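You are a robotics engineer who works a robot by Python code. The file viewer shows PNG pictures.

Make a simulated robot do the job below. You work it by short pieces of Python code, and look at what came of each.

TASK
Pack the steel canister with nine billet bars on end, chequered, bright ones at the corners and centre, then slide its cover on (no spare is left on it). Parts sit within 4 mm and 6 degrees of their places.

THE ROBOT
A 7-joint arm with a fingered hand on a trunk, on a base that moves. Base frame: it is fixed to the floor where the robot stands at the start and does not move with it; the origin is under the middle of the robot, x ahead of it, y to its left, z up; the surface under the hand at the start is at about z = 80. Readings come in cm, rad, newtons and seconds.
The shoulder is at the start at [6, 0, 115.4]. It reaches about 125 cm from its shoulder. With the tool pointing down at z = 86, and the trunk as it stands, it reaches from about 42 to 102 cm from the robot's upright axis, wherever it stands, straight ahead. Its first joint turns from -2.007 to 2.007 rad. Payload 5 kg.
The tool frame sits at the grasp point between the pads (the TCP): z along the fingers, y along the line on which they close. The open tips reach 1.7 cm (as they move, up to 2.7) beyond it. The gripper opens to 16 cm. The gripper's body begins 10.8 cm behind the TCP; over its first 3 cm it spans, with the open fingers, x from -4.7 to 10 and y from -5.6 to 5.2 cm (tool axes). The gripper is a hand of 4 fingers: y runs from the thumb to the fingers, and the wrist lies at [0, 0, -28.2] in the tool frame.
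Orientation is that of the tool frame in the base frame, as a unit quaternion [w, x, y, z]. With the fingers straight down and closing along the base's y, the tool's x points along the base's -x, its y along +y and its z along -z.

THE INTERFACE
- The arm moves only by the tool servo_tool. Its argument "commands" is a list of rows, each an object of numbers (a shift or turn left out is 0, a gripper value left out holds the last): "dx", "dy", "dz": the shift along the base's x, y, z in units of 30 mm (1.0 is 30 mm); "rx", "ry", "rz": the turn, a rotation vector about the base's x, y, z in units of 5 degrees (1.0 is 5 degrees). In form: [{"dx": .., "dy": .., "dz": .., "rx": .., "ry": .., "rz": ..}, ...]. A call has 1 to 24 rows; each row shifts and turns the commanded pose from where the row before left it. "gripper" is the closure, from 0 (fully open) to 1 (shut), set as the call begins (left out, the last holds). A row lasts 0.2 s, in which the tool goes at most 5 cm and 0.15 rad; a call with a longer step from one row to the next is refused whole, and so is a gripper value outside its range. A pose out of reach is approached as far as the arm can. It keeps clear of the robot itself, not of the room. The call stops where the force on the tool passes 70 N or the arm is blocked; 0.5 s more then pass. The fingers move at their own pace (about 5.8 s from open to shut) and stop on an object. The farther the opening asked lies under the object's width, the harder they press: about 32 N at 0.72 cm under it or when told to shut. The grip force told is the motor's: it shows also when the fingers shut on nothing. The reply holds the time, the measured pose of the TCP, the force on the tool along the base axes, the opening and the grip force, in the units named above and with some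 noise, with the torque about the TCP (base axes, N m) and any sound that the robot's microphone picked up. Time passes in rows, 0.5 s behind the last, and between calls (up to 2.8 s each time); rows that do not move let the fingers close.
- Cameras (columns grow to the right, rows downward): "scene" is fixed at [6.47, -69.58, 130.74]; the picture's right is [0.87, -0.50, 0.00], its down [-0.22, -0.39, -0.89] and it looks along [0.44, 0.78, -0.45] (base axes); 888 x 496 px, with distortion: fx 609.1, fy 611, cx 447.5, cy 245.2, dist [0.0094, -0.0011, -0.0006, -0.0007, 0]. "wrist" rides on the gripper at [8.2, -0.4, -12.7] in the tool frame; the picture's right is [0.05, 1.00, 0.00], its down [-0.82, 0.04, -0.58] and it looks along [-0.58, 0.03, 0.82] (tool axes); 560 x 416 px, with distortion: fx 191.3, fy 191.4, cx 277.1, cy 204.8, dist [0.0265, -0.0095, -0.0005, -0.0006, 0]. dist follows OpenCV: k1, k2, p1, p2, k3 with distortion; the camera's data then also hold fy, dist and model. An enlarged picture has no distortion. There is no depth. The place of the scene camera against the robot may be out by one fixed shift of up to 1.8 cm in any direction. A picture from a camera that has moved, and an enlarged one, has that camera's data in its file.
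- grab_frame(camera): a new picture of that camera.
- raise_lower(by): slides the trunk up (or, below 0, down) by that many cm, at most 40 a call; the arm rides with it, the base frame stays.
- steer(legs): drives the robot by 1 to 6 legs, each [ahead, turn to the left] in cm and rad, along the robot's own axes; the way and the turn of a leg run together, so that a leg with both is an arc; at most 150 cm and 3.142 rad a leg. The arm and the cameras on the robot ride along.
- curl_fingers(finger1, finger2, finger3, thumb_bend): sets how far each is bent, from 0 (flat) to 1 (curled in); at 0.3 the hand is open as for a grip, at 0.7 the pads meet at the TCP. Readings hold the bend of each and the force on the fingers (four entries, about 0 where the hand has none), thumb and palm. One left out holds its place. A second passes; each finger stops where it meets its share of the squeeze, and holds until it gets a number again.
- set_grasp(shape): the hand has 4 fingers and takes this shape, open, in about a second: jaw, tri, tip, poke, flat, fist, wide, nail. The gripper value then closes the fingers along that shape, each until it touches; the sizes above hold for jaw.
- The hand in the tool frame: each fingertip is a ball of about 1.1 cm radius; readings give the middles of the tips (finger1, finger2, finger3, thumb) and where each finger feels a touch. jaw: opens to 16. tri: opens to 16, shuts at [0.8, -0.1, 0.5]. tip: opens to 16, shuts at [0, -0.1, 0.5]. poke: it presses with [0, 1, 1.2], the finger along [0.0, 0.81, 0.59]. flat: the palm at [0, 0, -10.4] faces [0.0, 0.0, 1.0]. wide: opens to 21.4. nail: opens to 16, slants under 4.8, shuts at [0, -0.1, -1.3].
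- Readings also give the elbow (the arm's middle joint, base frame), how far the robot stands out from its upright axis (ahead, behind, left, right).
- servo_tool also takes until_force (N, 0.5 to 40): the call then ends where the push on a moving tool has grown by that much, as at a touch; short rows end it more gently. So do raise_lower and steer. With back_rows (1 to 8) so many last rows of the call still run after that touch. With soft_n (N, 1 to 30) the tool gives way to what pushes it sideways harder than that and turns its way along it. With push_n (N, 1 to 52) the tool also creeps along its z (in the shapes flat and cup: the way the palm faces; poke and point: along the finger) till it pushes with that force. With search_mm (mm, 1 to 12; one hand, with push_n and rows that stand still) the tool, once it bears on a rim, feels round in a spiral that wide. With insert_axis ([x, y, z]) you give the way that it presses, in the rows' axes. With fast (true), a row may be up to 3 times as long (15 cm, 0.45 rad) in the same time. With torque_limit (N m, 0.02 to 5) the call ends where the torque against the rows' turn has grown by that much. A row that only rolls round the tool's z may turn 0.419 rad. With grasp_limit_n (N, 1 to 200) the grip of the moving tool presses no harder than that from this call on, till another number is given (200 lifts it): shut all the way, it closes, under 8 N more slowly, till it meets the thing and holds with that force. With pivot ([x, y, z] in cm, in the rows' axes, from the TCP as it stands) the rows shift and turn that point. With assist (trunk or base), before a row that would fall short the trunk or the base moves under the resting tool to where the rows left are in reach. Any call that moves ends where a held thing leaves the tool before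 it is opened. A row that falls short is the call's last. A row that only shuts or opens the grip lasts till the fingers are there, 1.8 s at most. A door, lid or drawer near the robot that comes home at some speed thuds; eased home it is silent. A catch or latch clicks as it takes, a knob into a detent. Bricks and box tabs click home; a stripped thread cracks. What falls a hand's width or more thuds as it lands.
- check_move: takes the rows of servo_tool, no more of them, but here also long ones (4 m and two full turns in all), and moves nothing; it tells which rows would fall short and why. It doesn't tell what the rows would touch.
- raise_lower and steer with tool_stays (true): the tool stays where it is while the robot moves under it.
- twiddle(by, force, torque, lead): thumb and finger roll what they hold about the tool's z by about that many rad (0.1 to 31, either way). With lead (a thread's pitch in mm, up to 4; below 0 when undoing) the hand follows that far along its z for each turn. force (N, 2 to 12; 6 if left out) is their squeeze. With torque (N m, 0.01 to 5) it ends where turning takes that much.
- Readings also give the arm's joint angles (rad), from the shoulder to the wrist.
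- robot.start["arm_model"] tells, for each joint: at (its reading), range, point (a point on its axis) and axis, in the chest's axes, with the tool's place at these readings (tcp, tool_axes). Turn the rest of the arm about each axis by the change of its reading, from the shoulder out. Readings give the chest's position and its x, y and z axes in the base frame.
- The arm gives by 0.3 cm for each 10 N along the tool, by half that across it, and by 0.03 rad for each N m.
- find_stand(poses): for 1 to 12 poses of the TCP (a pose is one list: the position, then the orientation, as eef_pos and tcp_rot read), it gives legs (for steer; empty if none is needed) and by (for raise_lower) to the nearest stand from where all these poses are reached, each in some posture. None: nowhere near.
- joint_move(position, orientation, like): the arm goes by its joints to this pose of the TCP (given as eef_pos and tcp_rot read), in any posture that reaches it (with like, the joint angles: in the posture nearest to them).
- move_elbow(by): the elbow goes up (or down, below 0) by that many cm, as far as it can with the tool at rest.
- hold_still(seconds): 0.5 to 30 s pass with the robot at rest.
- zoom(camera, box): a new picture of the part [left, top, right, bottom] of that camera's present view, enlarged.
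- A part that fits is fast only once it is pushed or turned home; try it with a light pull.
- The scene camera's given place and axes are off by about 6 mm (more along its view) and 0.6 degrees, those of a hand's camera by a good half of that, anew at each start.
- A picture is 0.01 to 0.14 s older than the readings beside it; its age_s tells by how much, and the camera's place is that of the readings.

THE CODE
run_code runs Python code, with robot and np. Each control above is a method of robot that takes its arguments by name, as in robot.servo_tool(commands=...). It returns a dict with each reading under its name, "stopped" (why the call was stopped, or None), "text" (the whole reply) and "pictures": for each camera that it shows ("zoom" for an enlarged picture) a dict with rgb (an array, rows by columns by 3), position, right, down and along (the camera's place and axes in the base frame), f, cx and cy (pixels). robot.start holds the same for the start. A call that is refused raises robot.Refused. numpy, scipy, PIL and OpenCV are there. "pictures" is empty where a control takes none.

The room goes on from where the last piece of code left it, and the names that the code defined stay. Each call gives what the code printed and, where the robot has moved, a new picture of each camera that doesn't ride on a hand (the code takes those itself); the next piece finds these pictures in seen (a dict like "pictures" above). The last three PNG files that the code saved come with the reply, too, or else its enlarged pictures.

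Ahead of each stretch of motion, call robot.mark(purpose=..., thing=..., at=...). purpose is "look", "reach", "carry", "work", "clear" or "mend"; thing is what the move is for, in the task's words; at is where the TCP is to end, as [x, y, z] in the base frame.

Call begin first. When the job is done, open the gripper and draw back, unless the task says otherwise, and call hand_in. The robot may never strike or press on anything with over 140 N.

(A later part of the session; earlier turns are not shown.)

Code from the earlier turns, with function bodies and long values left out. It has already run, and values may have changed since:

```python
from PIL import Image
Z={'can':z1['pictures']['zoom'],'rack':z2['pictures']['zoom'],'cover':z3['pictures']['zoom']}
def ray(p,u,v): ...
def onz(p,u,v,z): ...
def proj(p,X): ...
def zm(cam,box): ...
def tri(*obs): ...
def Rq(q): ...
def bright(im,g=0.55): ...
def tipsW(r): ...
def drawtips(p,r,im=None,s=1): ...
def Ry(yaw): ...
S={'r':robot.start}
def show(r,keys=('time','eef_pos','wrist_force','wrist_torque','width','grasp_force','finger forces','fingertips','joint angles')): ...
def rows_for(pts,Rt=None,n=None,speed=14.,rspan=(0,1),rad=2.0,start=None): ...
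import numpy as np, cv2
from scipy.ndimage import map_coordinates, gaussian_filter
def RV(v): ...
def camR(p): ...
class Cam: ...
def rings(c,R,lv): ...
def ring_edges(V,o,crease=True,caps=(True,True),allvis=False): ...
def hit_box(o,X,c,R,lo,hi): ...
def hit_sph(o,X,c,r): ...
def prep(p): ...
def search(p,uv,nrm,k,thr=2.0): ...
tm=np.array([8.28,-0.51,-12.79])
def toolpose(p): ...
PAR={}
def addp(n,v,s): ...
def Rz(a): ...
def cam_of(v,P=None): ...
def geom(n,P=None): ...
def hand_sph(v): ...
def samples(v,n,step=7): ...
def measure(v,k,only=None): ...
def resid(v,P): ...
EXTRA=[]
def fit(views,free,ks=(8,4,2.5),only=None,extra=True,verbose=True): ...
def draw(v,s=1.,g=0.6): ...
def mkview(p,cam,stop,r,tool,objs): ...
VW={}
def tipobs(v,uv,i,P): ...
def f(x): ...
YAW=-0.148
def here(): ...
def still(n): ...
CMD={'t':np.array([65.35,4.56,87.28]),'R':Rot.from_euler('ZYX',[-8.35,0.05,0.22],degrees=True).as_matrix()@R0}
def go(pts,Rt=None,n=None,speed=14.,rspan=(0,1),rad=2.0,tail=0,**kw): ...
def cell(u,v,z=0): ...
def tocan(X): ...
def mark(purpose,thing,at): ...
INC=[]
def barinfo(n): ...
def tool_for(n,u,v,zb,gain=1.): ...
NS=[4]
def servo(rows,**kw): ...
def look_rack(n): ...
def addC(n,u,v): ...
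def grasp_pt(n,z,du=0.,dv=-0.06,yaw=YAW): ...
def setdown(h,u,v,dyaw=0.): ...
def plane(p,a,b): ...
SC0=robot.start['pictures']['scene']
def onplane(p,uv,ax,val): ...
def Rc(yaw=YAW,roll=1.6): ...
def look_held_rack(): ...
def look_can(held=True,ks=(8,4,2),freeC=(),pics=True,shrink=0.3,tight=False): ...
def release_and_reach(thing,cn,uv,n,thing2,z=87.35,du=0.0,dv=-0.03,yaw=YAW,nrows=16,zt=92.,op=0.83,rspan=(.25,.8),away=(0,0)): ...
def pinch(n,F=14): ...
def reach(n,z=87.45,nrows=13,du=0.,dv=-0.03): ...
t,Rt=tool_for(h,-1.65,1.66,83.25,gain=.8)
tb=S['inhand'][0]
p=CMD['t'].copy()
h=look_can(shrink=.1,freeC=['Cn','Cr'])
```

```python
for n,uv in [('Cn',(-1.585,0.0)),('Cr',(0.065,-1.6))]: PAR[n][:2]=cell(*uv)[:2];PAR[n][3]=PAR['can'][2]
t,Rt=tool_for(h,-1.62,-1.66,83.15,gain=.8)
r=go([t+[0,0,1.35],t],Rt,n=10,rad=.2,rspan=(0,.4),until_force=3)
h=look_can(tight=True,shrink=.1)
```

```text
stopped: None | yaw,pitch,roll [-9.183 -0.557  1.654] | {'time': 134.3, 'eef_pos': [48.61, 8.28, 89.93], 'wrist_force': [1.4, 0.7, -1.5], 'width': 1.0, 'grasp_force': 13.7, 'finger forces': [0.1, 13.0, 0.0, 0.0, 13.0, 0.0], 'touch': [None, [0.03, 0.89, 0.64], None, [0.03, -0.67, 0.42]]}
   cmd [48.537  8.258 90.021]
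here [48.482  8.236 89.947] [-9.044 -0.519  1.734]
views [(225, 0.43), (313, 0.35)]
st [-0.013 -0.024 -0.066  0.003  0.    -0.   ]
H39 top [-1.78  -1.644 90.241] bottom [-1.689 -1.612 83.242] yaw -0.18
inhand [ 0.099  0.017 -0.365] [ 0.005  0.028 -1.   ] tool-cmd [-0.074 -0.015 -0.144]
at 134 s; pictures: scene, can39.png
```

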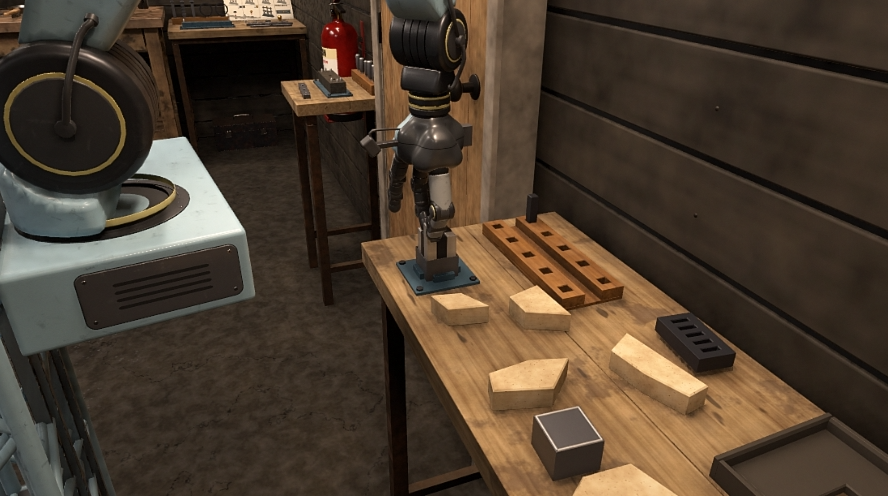

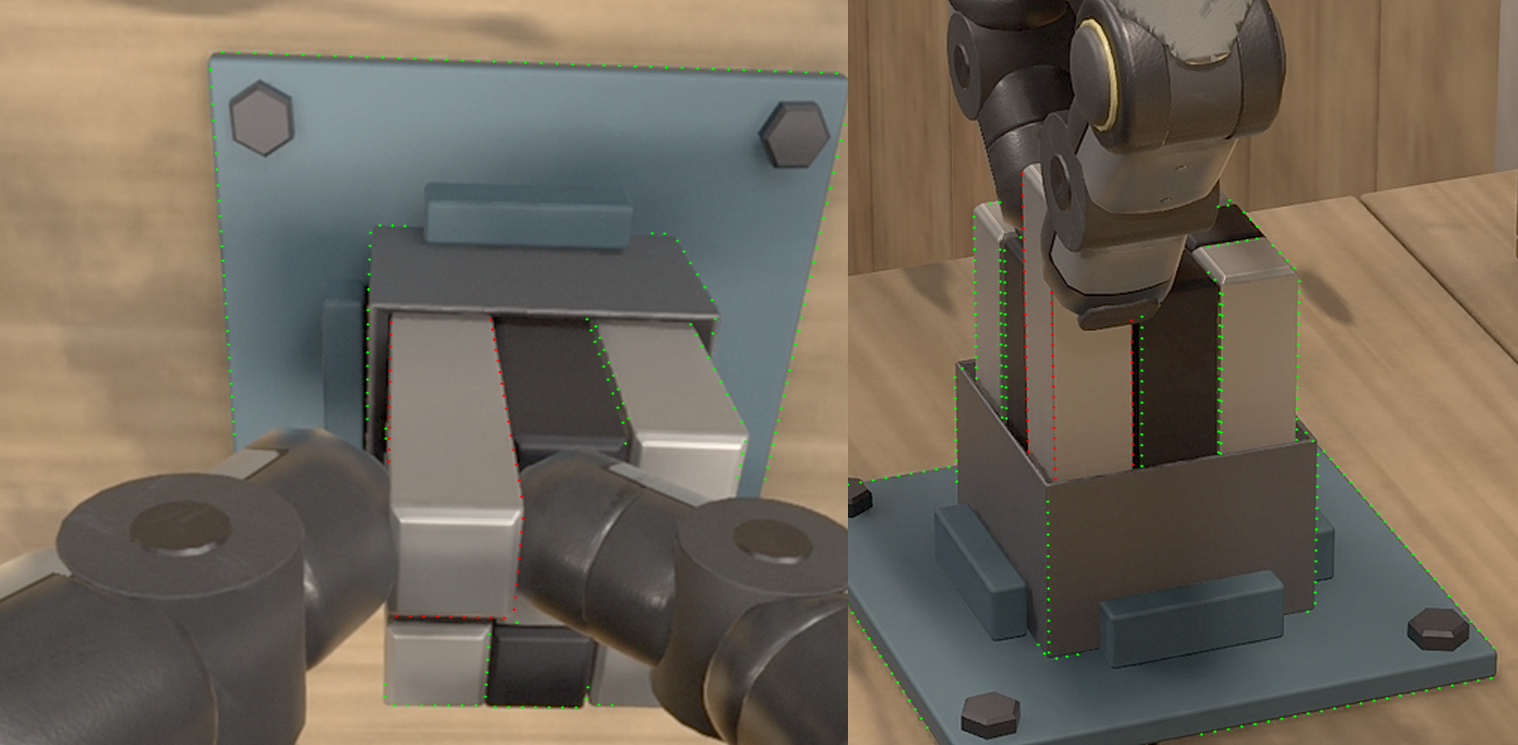

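```python
mark('clear','bright billet bar',CMD['t']+[0,0,2.])
r=servo(still(1),gripper=0.83)
addC('Cnr',-1.66,-1.64)
h=look_can(held=False,ks=(4,2),shrink=.1,freeC=['Cnr'])
T=VW['w%d'%NS[0]]['tool']
VW['cv']=v=mkview(zm('scene',[510,398,625,484]),'scene','x',r,T,['cov0'])
c=cam_of(dict(p=Z['cover'],cam='scene'))
B=[c.onz(*uv,79.86) for uv in [(366,436),(581,382),(267,268)]];print(B,np.linalg.norm(B[1]-B[0]),np.linalg.norm(B[2]-B[0]))
for zt in (83.6,84,84.4): print(zt,[c.onz(*uv,zt) for uv in [(381,304),(601,252),(279,139)]])
m=(B[1]+B[2])/2
addp('cov0',[m[0],m[1],84.0,np.arctan2(*(B[1]-B[0])[1::-1]),0,0],[1,1,1,.2,.001,.001]);addp('cvd',[2.777,4.1],[.1,1])
EXTRA0=list(EXTRA);EXTRA[:]=[lambda P:(P['cov0'][2]-P['cvd'][1]-79.86)/.05]
sd=fit([v],['cov0','cvd'],ks=(12,6,3));print(PAR['cov0'],PAR['cvd'],sd)
Image.fromarray(draw(v,1.6,.5)).save('a.png')
```

```text
stopped: None | yaw,pitch,roll [-9.183 -0.557  1.654] | {'time': 135.8, 'eef_pos': [48.61, 8.29, 89.98], 'wrist_force': [-0.3, 0.8, -0.4], 'mean force': [0.11, -0.07, -0.69], 'width': 2.69, 'grasp_force': 0.1, 'finger forces': [0.0, 0.0, 0.1, 0.0, 0.0, 0.0]}
   cmd [48.537  8.258 90.021]
here [48.486  8.251 89.999] [-9.034 -0.534  1.754]
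views [(261, 0.48), (297, 0.25)]
st [-0.018 -0.015 -0.109  0.002 -0.    -0.   ]
Cnr top [-1.659 -1.624 87.871] bottom [-1.658 -1.62  80.871] yaw -0.43
[array([ 40.058, -34.521,  79.86 ]), array([ 45.483, -35.718,  79.86 ]), array([ 41.191, -29.203,  79.86 ])] 5.5554932449611645 5.437104355094898
83.6 [array([ 40.291, -34.244,  83.6  ]), array([ 45.728, -35.453,  83.6  ]), array([ 41.48 , -28.853,  83.6  ])]
84 [array([ 40.011, -34.538,  84.   ]), array([ 45.402, -35.736,  84.   ]), array([ 41.191, -29.193,  84.   ])]
84.4 [array([ 39.732, -34.831,  84.4  ]), array([ 45.076, -36.019,  84.4  ]), array([ 40.901, -29.532,  84.4  ])]
views [(207, 0.4)]
[ 43.336 -32.396  83.908  -0.22   -0.     -0.001] [2.775 4.048] {'cov0': array([0.036, 0.036, 0.047, 0.001, 0.001, 0.001]), 'cvd': array([0.004, 0.011])}
at 136 s; pictures: scene, can40.png, a.png
```

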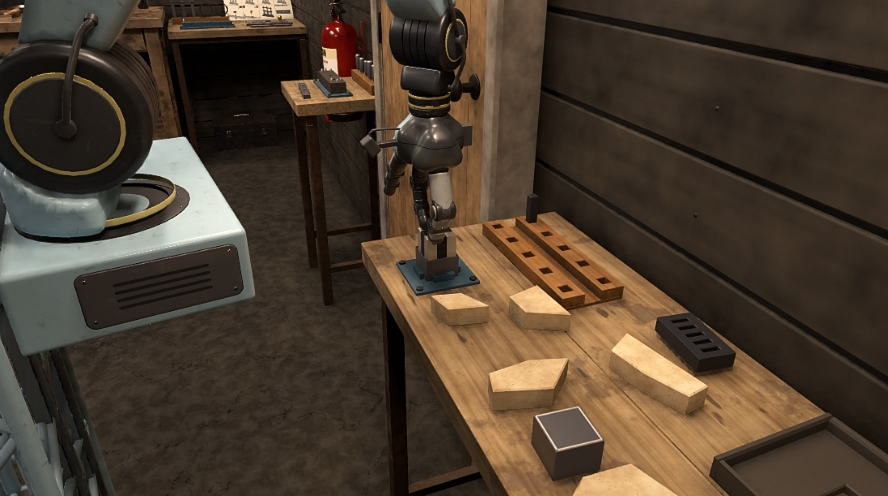

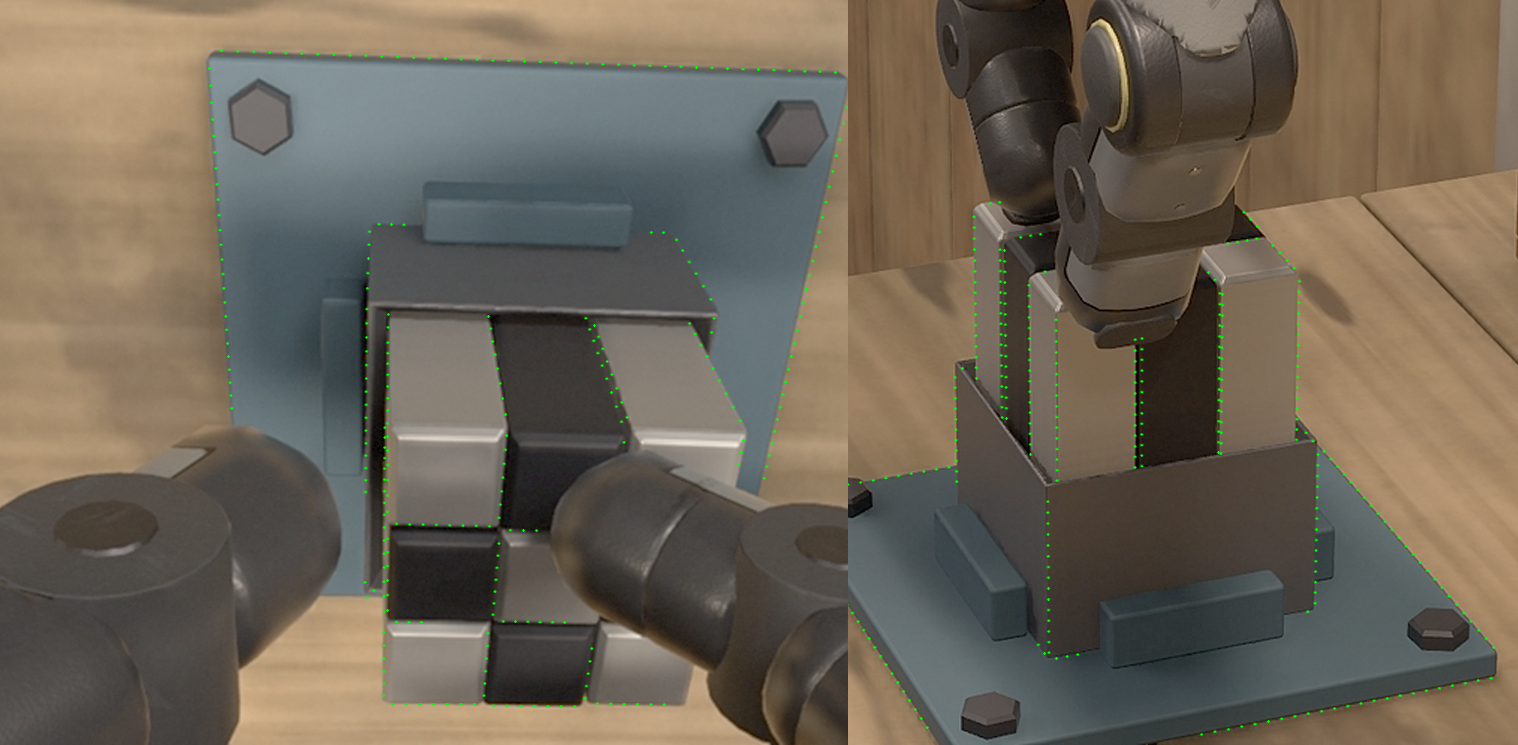

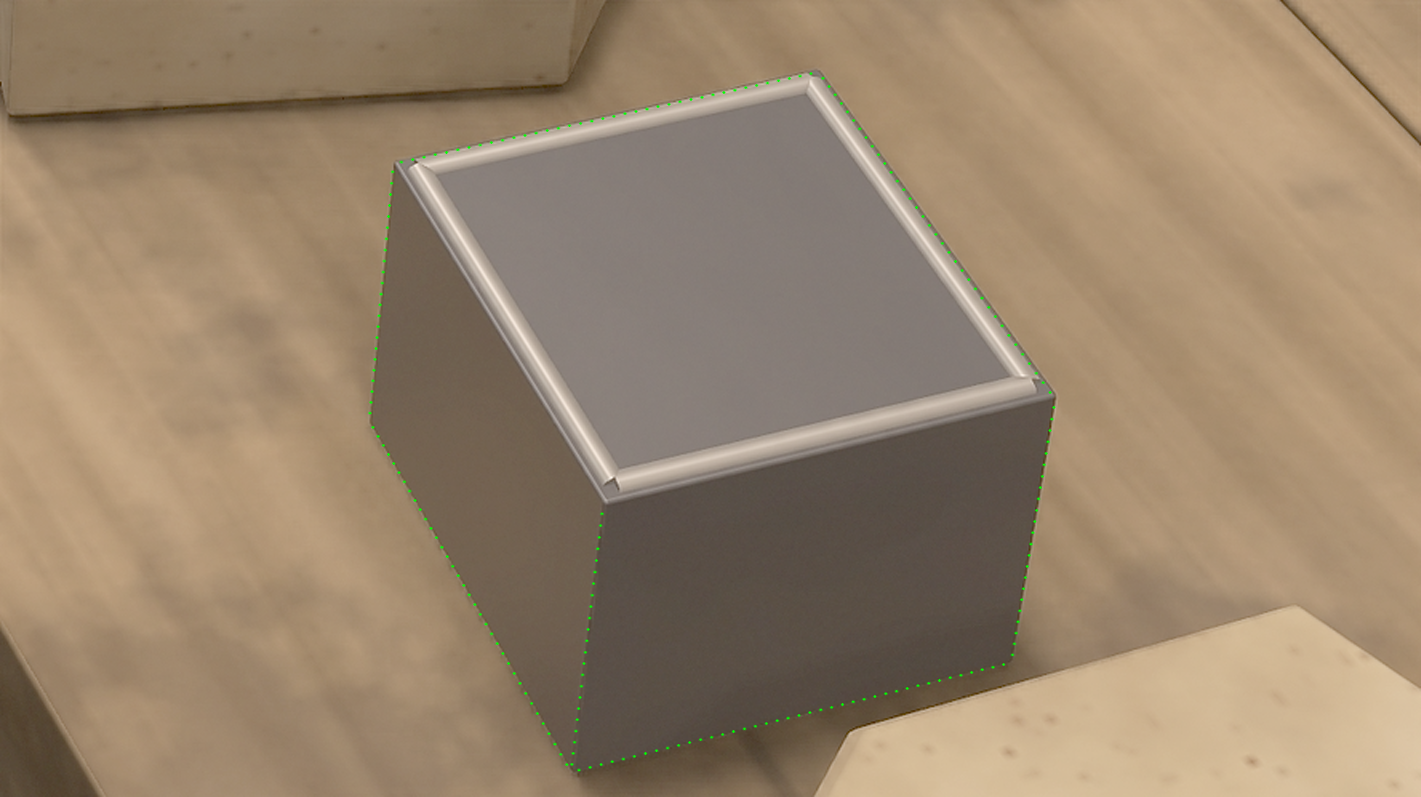

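```python
z=zm('scene',[470,345,690,496]);v=dict(p=z,cam='scene');c=cam_of(v)
Image.fromarray(z['rgb']).save('a.png')
cc=cam_of(dict(p=Z['cover'],cam='scene'))
def tocov(X): return (np.array(X)-[*PAR['cov0'][:2],0])@Rz(PAR['cov0'][3])
b=cc.onz(91,116,79.86);d=cc.ray(95,32);s=(b-cc.t)[:2]@d[:2]/(d[:2]@d[:2]);zt=(cc.t+s*d)[2];print('brick top',zt)
print('brick +y',tocov(b),tocov(cc.onz(362,100,79.86)))
print('brick -y',[tocov(cc.onz(*uv,zt)) for uv in [(502,416),(720,355),(457,497),(887,457)]])
```

```text
brick top 82.68383290642632
brick +y [-5.039  8.937 79.86 ] [ 2.097  7.477 79.86 ]
brick -y [array([-0.991, -5.388, 82.684]), array([ 4.551, -5.22 , 82.684]), array([-2.953, -7.071, 82.684]), array([ 6.445, -8.756, 82.684])]
at 136 s; pictures: a.png
```

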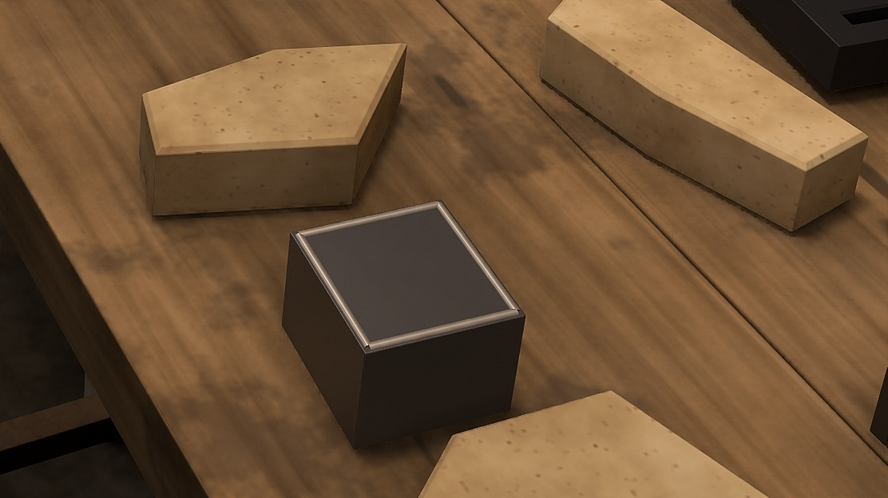

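```python
print('long brick',[tocov(c.onz(*uv,79.86)) for uv in [(540,79),(655,160),(793,231)]])
cy=PAR['cov0'][3]-np.pi/2;cp=np.array([*PAR['cov0'][:2],83.2]);p=CMD['t'].copy()
rows=rows_for([[p[0],p[1]-.5,93],cp+[0,0.5,9],cp+[0,0,4]],Ry(cy),22,rspan=(.1,.88),rad=3,start=(CMD['t'],CMD['R']))
ck=robot.check_move(commands=rows)['text'];print(ck);assert 'every row is in reach' in ck
mark('reach','cover',cp)
r=servo(rows,gripper=0.52)
T=here();addp('st_c1',np.zeros(6),[.07]*3+[.0015]*3)
VW['wc1']=a=mkview(zm('wrist',[190,105,360,230]),'wrist','c1',r,T,['cov0'])
sd=fit([a,VW['cv']],['cov0','cvd','st_c1'],ks=(10,5,2.5));print(PAR['cov0'],PAR['cvd'],PAR['st_c1'])
VW['sfull']=b=mkview(zm('scene',[385,208,500,292]),'scene','c1',r,T,INC+['can','plate'])
A=draw(a,1.8);B=draw(b,A.shape[0]/498)[:A.shape[0],330:1000]
Image.fromarray(np.hstack([A[:B.shape[0],80:-80],B])).save('a.png')
```

```text
long brick [array([12.518, 12.009, 79.86 ]), array([14.187,  6.491, 79.86 ]), array([16.802,  1.734, 79.86 ])]
every row is in reach
fingertips at the last pose, as now bent (base frame): [[56.2, -32.2, 88.7], [45.7, -32.9, 86.6], [54.8, -38.0, 88.6], [40.9, -31.8, 86.8]]
stopped: None | yaw,pitch,roll [-102.341   -0.233    0.107] | {'time': 140.7, 'eef_pos': [43.35, -32.52, 87.36], 'wrist_force': [0.2, -0.2, -0.6], 'width': 7.57, 'grasp_force': 0.1, 'finger forces': [0.1, 0.0, 0.1, 0.0, 0.0, 0.1]}
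   cmd [ 43.336 -32.396  87.2  ]
here [ 43.431 -32.617  87.132] [-102.41    -0.139    0.223]
views [(57, 0.91), (207, 0.39)]
[ 43.353 -32.38   83.888  -0.22   -0.     -0.   ] [2.777 4.047] [-0.072  0.021  0.01   0.     0.    -0.   ]
at 141 s; pictures: scene, a.png
```

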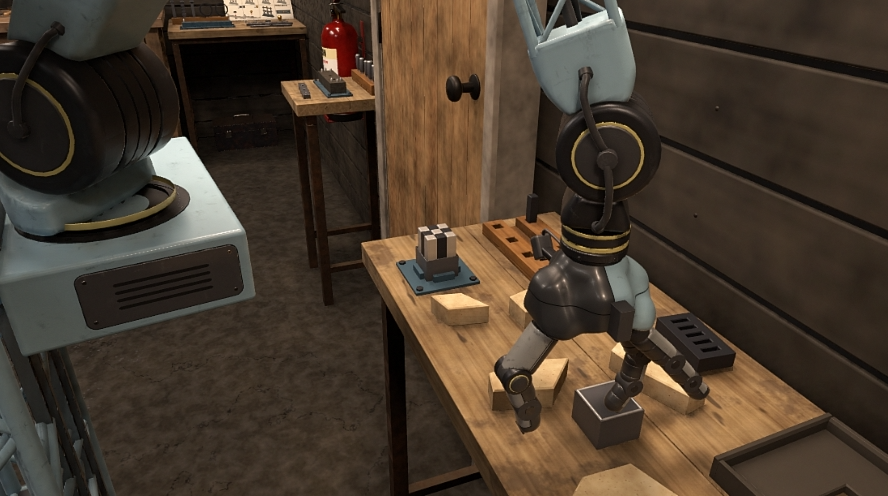

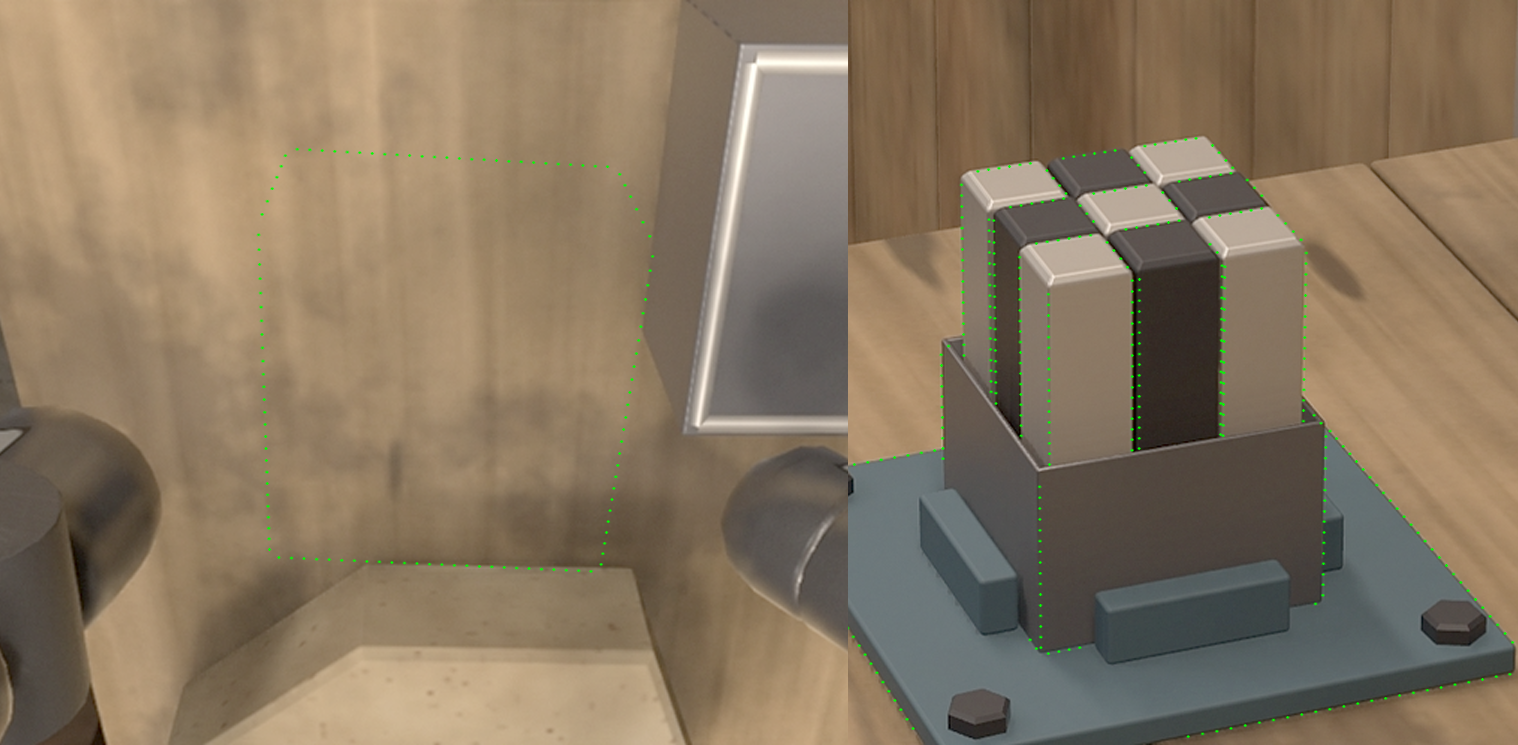

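```python
print(r['text'])
cw=cam_of(a)
P1=cw.onz((740+80)/1.8,43/1.8,83.9);P2=cw.onz((684+80)/1.8,434/1.8,83.9);print(P1,P2,np.linalg.norm(P1-P2))
e=(P1-P2)/np.linalg.norm(P1-P2);yaw=np.arctan2(-e[0],e[1]);m=(P1+P2)/2+Rz(yaw)@[2.777,0,0];print(m,np.degrees(yaw))
addp('cov1',[m[0],m[1],83.9,yaw,0,0],[1,1,.05,.2,.002,.002]);PAR['st_c1'][:]=0
VW['wc1b']=a2=mkview(zm('wrist',[290,85,450,205]),'wrist','c1',r,T,['cov1'])
VW['sc1']=b2=mkview(zm('scene',[550,368,670,458]),'scene','c1',r,T,['cov1'])
sd=fit([a2,b2],['cov1','st_c1'],ks=(10,5,2.5),extra=False);print(PAR['cov1'],PAR['st_c1'])
A=draw(a2,1.6);B=draw(b2,A.shape[0]/498)[:A.shape[0],230:950]
Image.fromarray(np.hstack([A[:B.shape[0]],B])).save('a.png')
now=robot.grab_frame(camera='scene')['pictures']['scene']['rgb']
Image.fromarray(np.clip(np.abs(now.astype(int)-SC0['rgb'])*3,0,255).astype(np.uint8)).save('b.png')
Image.fromarray(S['w']['rgb']).resize((1120,832),Image.LANCZOS).save('c.png')
```

```text
time: 140.7
eef_pos: [43.35, -32.52, 87.36]
tcp_rot: [0.002, 0.779, 0.627, -0.001]
wrist_force: [0.2, -0.2, -0.6]
wrist_torque: [0.0, -0.01, 0.0]
width: 7.57
grasp_force: 0.1
shape: tip
bend: [0.01, 0.51, 0.01, 0.51]
finger forces: [0.1, 0.0, 0.1, 0.0, 0.0, 0.1]
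fingertips: [[2.99, 12.48, -1.46], [-0.01, 4.93, 0.76], [-3.1, 12.51, -1.51], [-0.01, -5.08, 0.36]]
joint angles: [0.696, 0.515, -0.021, 2.246, 0.024, 0.375, -0.52]
elbow: [27.76, -18.35, 156.67]
joints allow a turn about the tool's z of: [4.538, -3.491]
trunk travel left (down, up): [-50.9, 48.1]
robot x, y, heading: [0.01, -0.04, -0.003]
stands out: [58.0, 31.0, 35.0, 39.5]
chest position: [0.04, -0.0, 115.38]
chest axes: [[1.0, 0.0, -0.0001], [0.0, 1.0, 0.0002], [0.0001, -0.0002, 1.0]]
[ 47.9  -27.85  83.9 ] [ 46.973 -33.335  83.9  ] 5.562612750465587
[ 50.175 -31.055  83.9  ] -9.588631644139753
views [(137, 0.4), (167, 0.22)]
[ 50.282 -31.141  83.871  -0.175  -0.001  -0.002] [ 0.041 -0.053  0.226 -0.001 -0.     0.   ]
at 141 s; pictures: a.png, b.png, c.png
```

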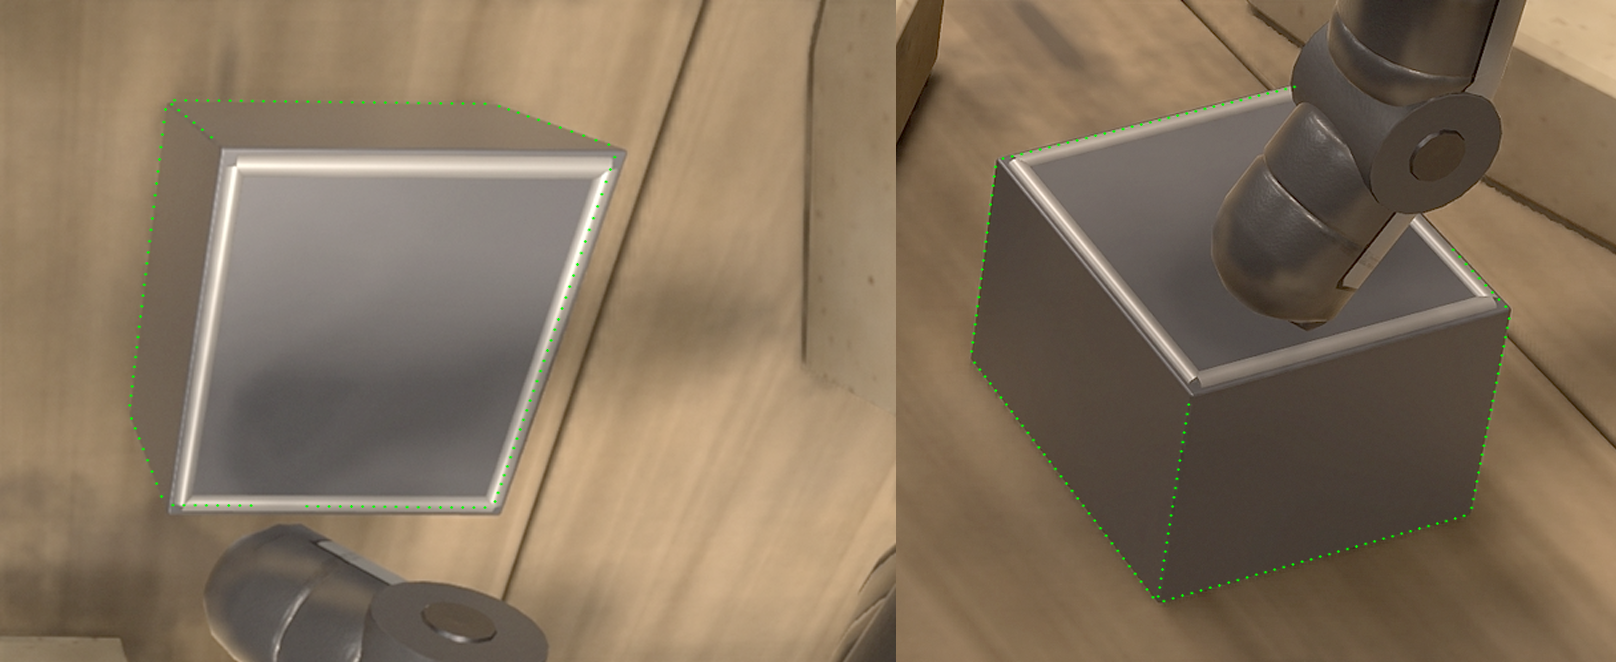

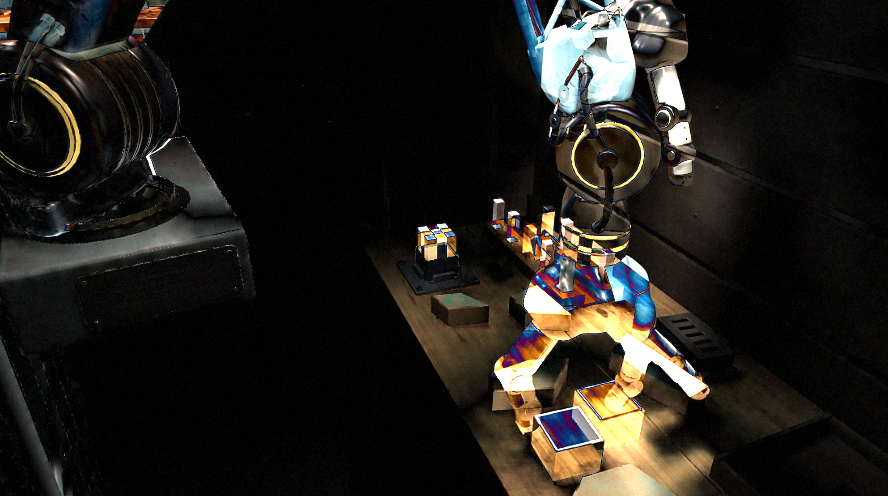

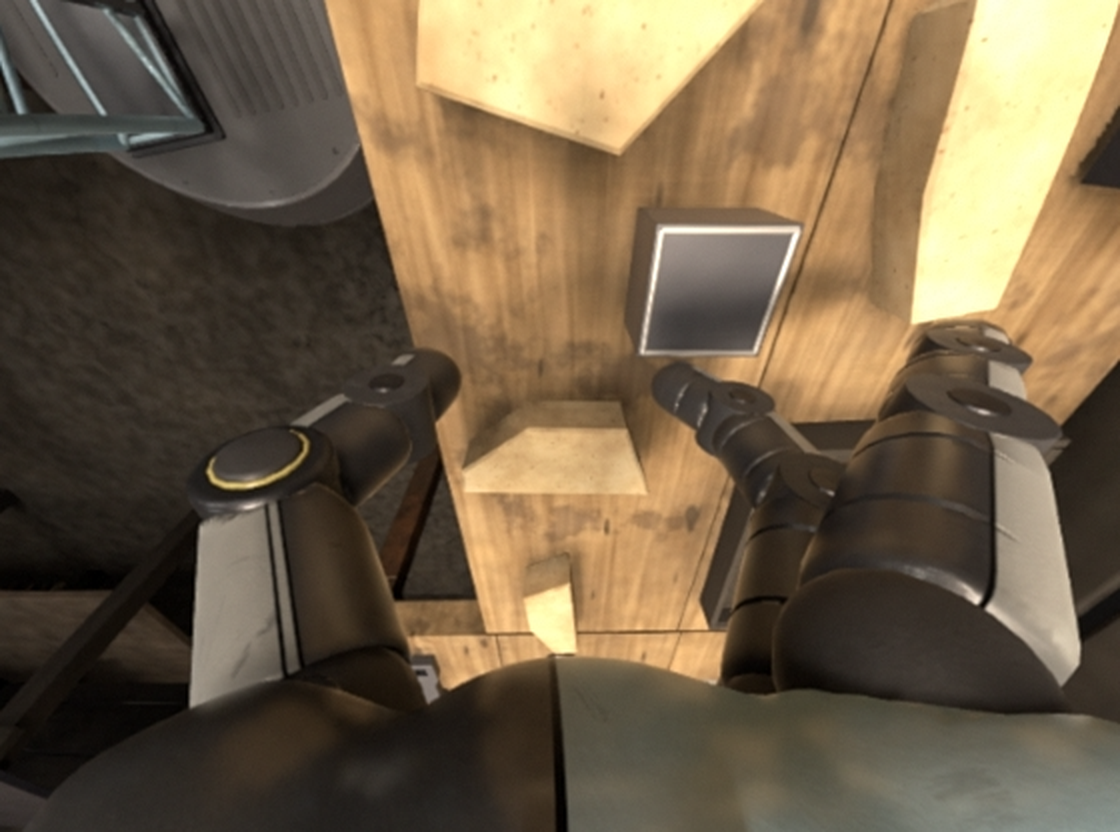

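```python
b=c.onz(793,231,79.86);d=c.ray(806,169);s=(b-c.t)[:2]@d[:2]/(d[:2]@d[:2]);zb=(c.t+s*d)[2];print('long brick top',zb);assert zb<82.95
cy=-0.173-np.pi/2;cp=np.array([50.23,-31.05,83.2]);p=CMD['t'].copy()
mark('reach','cover',cp)
r=go([cp+[0,0,4],cp],Rc(cy,3.3),n=12,rad=1.3,rspan=(0,.6),until_force=6)
T=here();addp('st_c2',np.zeros(6),[.07]*3+[.0015]*3)
def chroma(p):
    g=p['rgb'].astype(float);ch=gaussian_filter((g[...,0]-g[...,2])/(g.sum(2)+30)*600,0.9);p['_g']=np.stack([ch]*3)/1.7;return p
VW['wc2']=a=mkview(chroma(zm('wrist',[190,120,370,255])),'wrist','c2',r,T,['cov1'])
VW['sc2']=b=mkview(zm('scene',[535,355,695,465]),'scene','c2',r,T,['cov1'])
sd=fit([a,b,VW['sc1']],['cov1','st_c2'],ks=(8,4,2.5),extra=False);print(PAR['cov1'],PAR['st_c2'])
print('cover in tool',T[1].T@(PAR['cov1'][:3]-T[0]-PAR['st_c2'][:3]))
A=draw(a,1.6);B=draw(b,A.shape[0]/498)[:A.shape[0],150:1050]
Image.fromarray(np.hstack([A[:B.shape[0]],B])).save('a.png')
```

```text
long brick top 82.69699060446041
stopped: None | yaw,pitch,roll [-99.988  -0.378   3.123] | {'time': 145.3, 'eef_pos': [50.32, -30.99, 83.22], 'wrist_force': [0.4, 0.9, -0.5], 'width': 7.57, 'grasp_force': 0.1, 'finger forces': [0.1, 0.0, 0.0, 0.0, 0.1, 0.0]}
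   cmd [ 50.23 -31.05  83.2 ]
here [ 50.288 -31.203  83.179] [-100.047   -0.354    3.165]
views [(131, 0.26), (124, 0.23), (167, 0.24)]
[ 50.235 -31.184  83.928  -0.173   0.     -0.001] [ 0.096 -0.068 -0.091 -0.    -0.001  0.   ]
cover in tool [ 0.054 -0.115 -0.848]
at 145 s; pictures: scene, a.png
```

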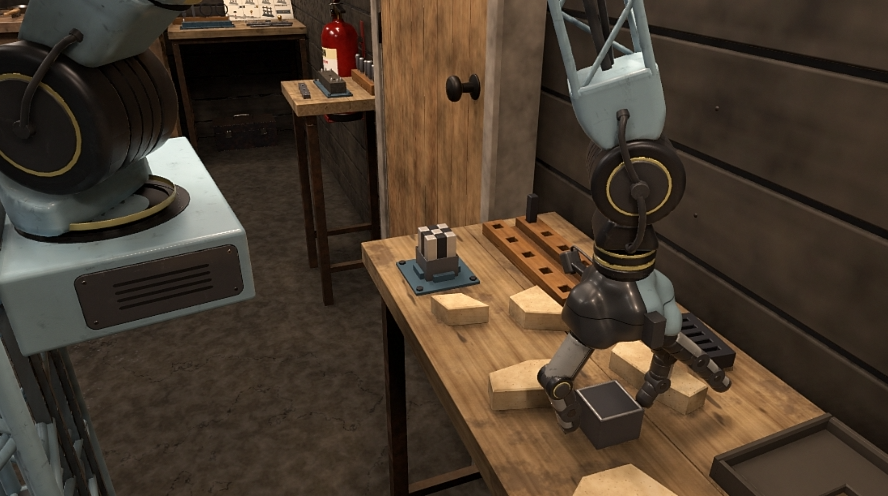

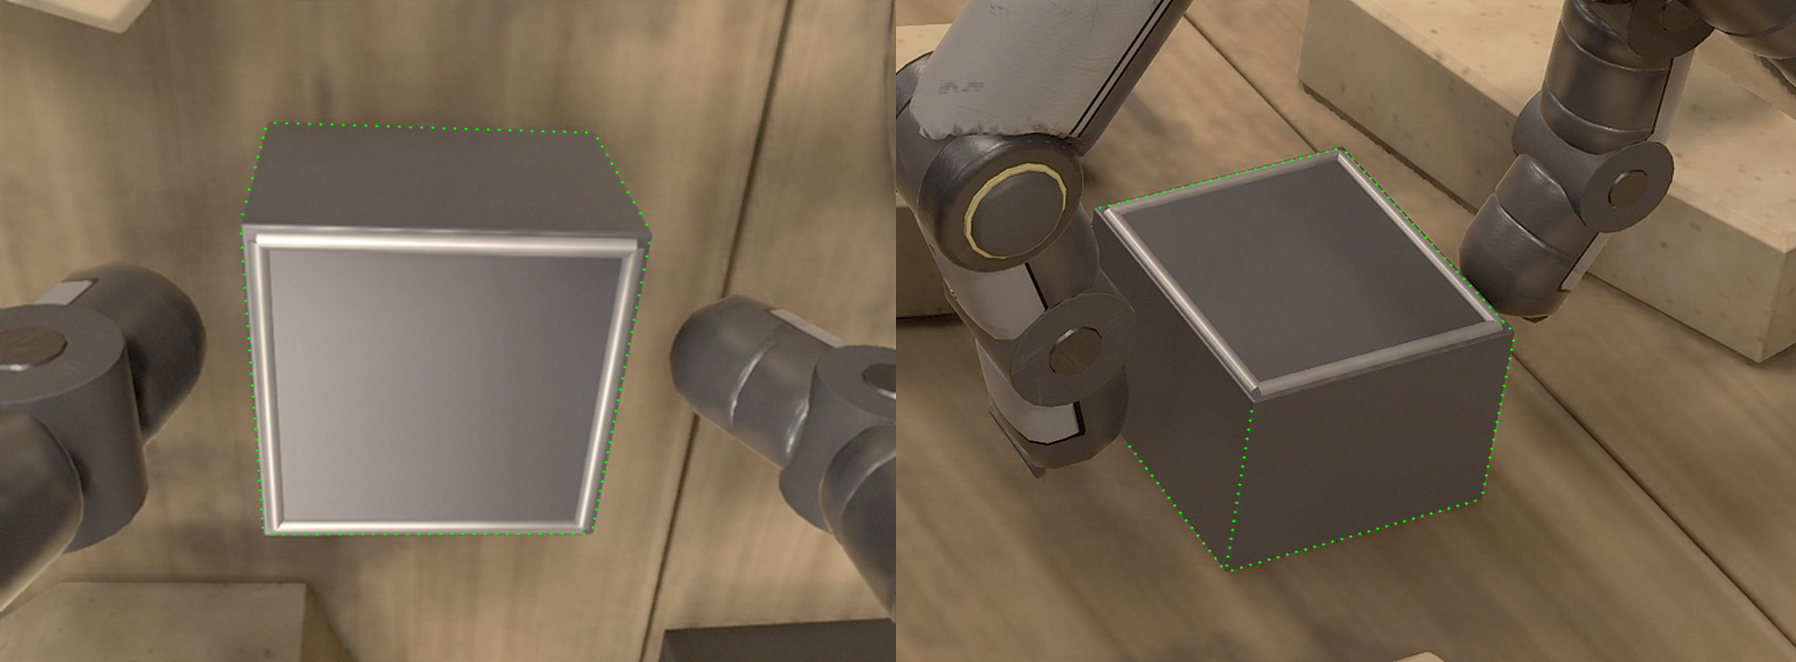

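```python
c1,R1_,_,_=geom('cov1')[1];S['inhand']=(T[1].T@(c1-T[0]-PAR['st_c2'][:3]),T[1].T@R1_)
r=servo(still(1),gripper=1.0,grasp_limit_n=20);print(r['fingertips'])
assert r['finger forces'][1]>10 and 4.5<r['width']<6
p=CMD['t'].copy();mark('carry','cover',cell(0,0,87.4))
r=go([[p[0],p[1],89.5],cell(0.05,-6,94),cell(0.05,0,93.6),cell(0.05,0,92.5)],Rc(PAR['can'][2]-np.pi/2,3.3),n=22,rad=2.5,rspan=(.2,.8))
def look_cov(ks=(10,5,2.5),bars=True):
    NS[0]+=1;k=str(NS[0]);r=S['r'];T=here();n='cov'+k
    addp('st_'+k,np.zeros(6),[.07]*3+[.0015]*3)
    def seth():
        tb,Rb=S['inhand'];st=PAR['st_'+k]
        cp=T[0]+T[1]@tm;c=cp+st[:3]+RV(st[3:])@(T[1]@(tb-tm));R=RV(st[3:])@T[1]@Rb;z=R[:,2];yaw=np.arctan2(R[1,0],R[0,0])
        addp(n,[*c,yaw,-z[1],z[0]],[.3,.3,.2,.05,.1,.1])
    seth();ob=(INC if bars else [])+['can','plate',n]
    dz=T[0][2]-87.5
    pw=zm('wrist',[190,int(115-3*dz),365,250])
    a=VW['w'+k]=mkview(pw,'wrist',k,r,T,ob)
    b=VW['s'+k]=mkview(zm('scene',[385,int(208-2*dz),500,288]),'scene',k,r,T,ob);b['shrink']=.2
    fit([a],['st_'+k],ks=(8,4,2),only=['can','plate'],extra=False,verbose=False);seth()
    sd=fit([a,b],['st_'+k,n],ks=ks,extra=False)
    print('st',PAR['st_'+k]);barinfo(n)
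    c,R,_,_=geom(n)[1];st=PAR['st_'+k];Rt=RV(st[3:])@T[1];t=T[0]+T[1]@tm+st[:3]-Rt@tm
    print('inhand before',S['inhand'][0],S['inhand'][1][:,2])
    S['inhand']=(Rt.T@(c-t),Rt.T@R);print('inhand',S['inhand'][0],S['inhand'][1][:,2],'tool-cmd',t-CMD['t'])
    A=draw(a,2);B=draw(b,A.shape[0]/498)[:A.shape[0],380:1100]
    Image.fromarray(np.hstack([A[:B.shape[0],130:-130],B])).save('cov%s.png'%k)
    return n
n=look_cov(ks=(6,4,2))
```

```text
stopped: None | yaw,pitch,roll [-99.988  -0.378   3.123] | {'time': 147.2, 'eef_pos': [50.31, -31.01, 83.2], 'wrist_force': [-0.1, 0.7, -0.1], 'mean force': [-0.14, 0.19, -0.03], 'width': 4.99, 'grasp_force': 20.1, 'finger forces': [0.1, 18.5, 0.0, 0.0, 19.2, 0.0], 'touch': [None, [0.03, 2.71, 0.59], None, [-0.06, -2.95, 0.41]]}
   cmd [ 50.23 -31.05  83.2 ]
[[3.03, 11.33, -0.46], [0.01, 3.34, 0.55], [-3.03, 11.25, -0.46], [-0.04, -3.75, 0.39]]
stopped: None | yaw,pitch,roll [-98.278  -0.113   2.933] | {'time': 152.3, 'eef_pos': [50.48, 9.63, 92.56], 'wrist_force': [-0.9, 0.9, -2.7], 'width': 4.99, 'grasp_force': 19.8, 'finger forces': [0.0, 18.6, 0.1, 0.1, 18.6, 0.0], 'touch': [None, [-0.02, 2.72, 0.59], None, [0.04, -2.87, 0.45]]}
   cmd [50.412  9.625 92.5  ]
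here [50.515  9.542 92.52 ] [-98.32   -0.093   3.138]
views [(183, 0.27), (366, 0.25)]
st [-0.1    0.025 -0.068 -0.    -0.001 -0.   ]
cov41 top [-0.032  0.066 93.265] bottom [-0.034  0.029 89.217] yaw 0.02
inhand before [ 0.054 -0.115 -0.848] [-0.007  0.055 -0.998]
inhand [ 0.124 -0.064 -0.814] [ 0.007  0.057 -0.998] tool-cmd [ 0.019 -0.063 -0.045]
at 152 s; pictures: scene, cov41.png
```

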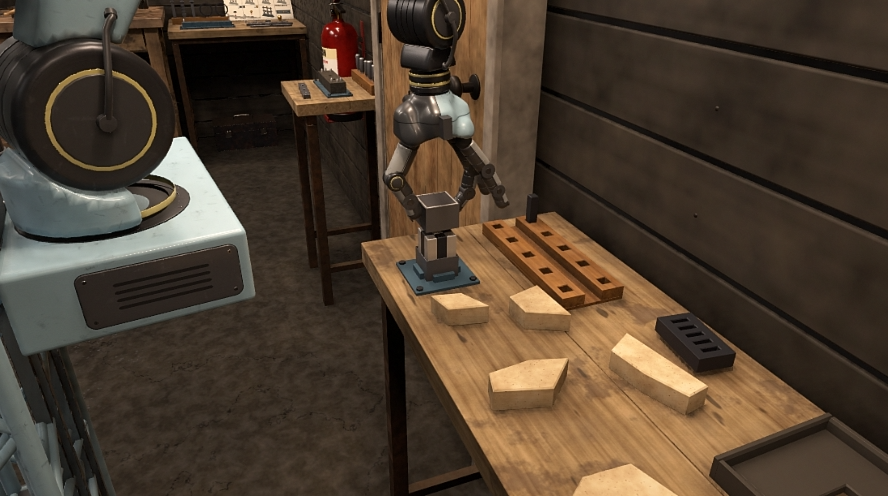

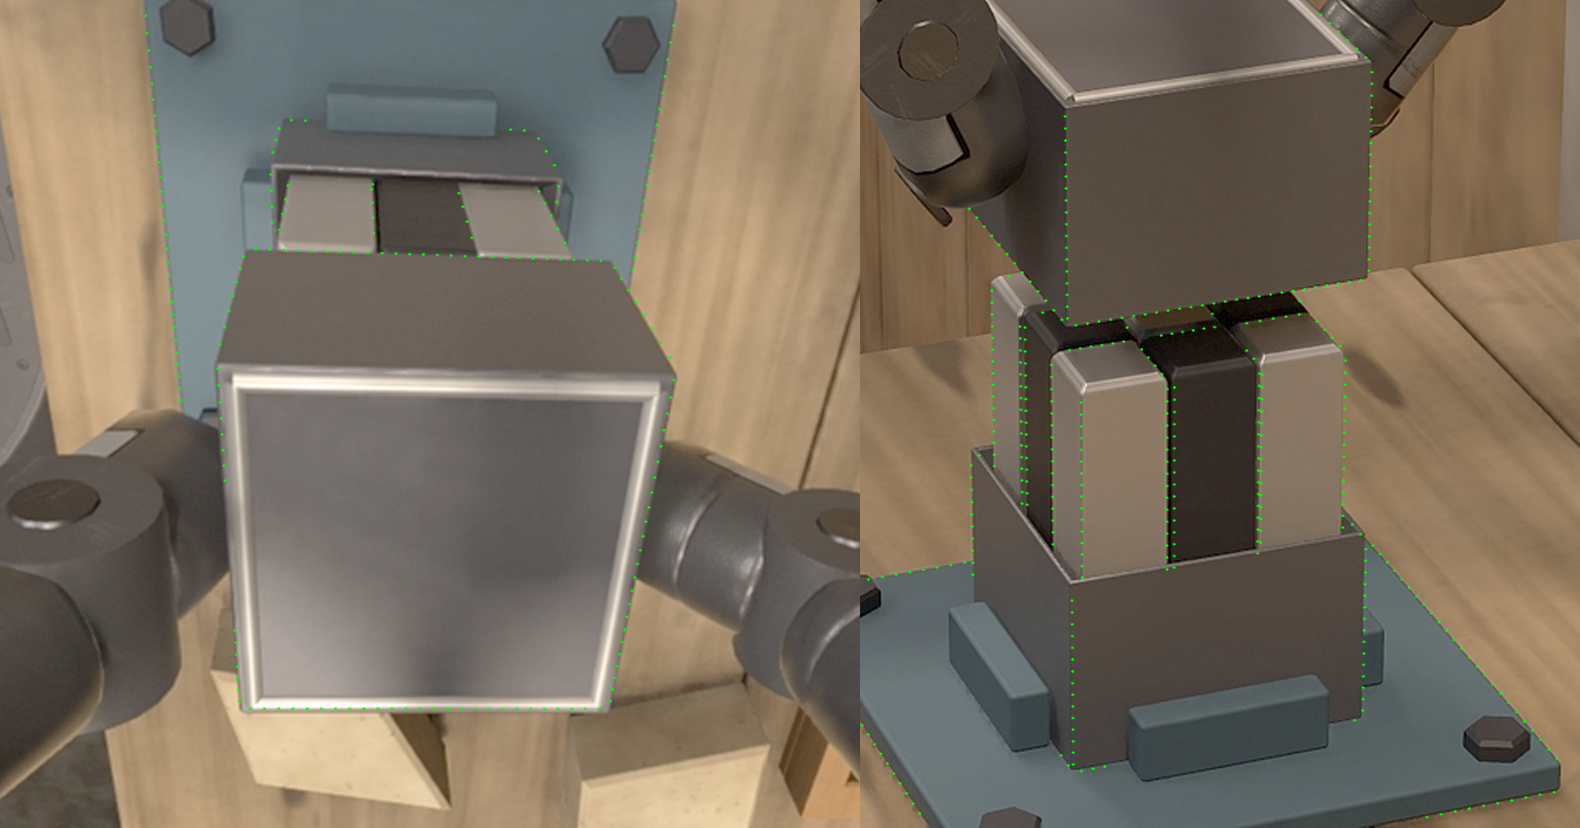

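```python
p=CMD['t'].copy();d=Rz(YAW)@[0.04,-0.01,0]
mark('work','cover',p+d+[0,0,-5.1])
r=go([p+d+[0,0,-.6],p+d+[0,0,-5.55]],None,n=20,rad=.2,until_force=7)
n=look_cov(ks=(3,2),bars=False)
```

```text
stopped: stopped in row 19: the force on the tool changed by as much as was asked; the commanded pose now lies on the row's line, as far along as the tool got | yaw,pitch,roll [-98.276  -0.026   3.008] | {'time': 156.5, 'eef_pos': [50.56, 9.68, 87.62], 'wrist_force': [-0.1, 0.1, -1.8], 'width': 4.99, 'grasp_force': 19.5, 'finger forces': [0.0, 19.2, 0.0, 0.1, 19.2, 0.0], 'touch': [None, [-0.03, 2.72, 0.65], None, [-0.01, -2.84, 0.34]]}
   cmd [50.45   9.609 87.428]
here [50.62   9.591 87.428] [-98.309  -0.017   3.047]
views [(162, 0.27), (245, 0.24)]
st [-0.119 -0.002  0.022 -0.001 -0.001 -0.001]
cov42 top [ 0.056  0.122 88.268] bottom [ 0.045  0.057 84.221] yaw -0.0
inhand before [ 0.124 -0.064 -0.814] [ 0.007  0.057 -0.998]
inhand [ 0.15  -0.047 -0.817] [ 0.015  0.057 -0.998] tool-cmd [ 0.054 -0.027  0.027]
at 157 s; pictures: scene, cov42.png
```

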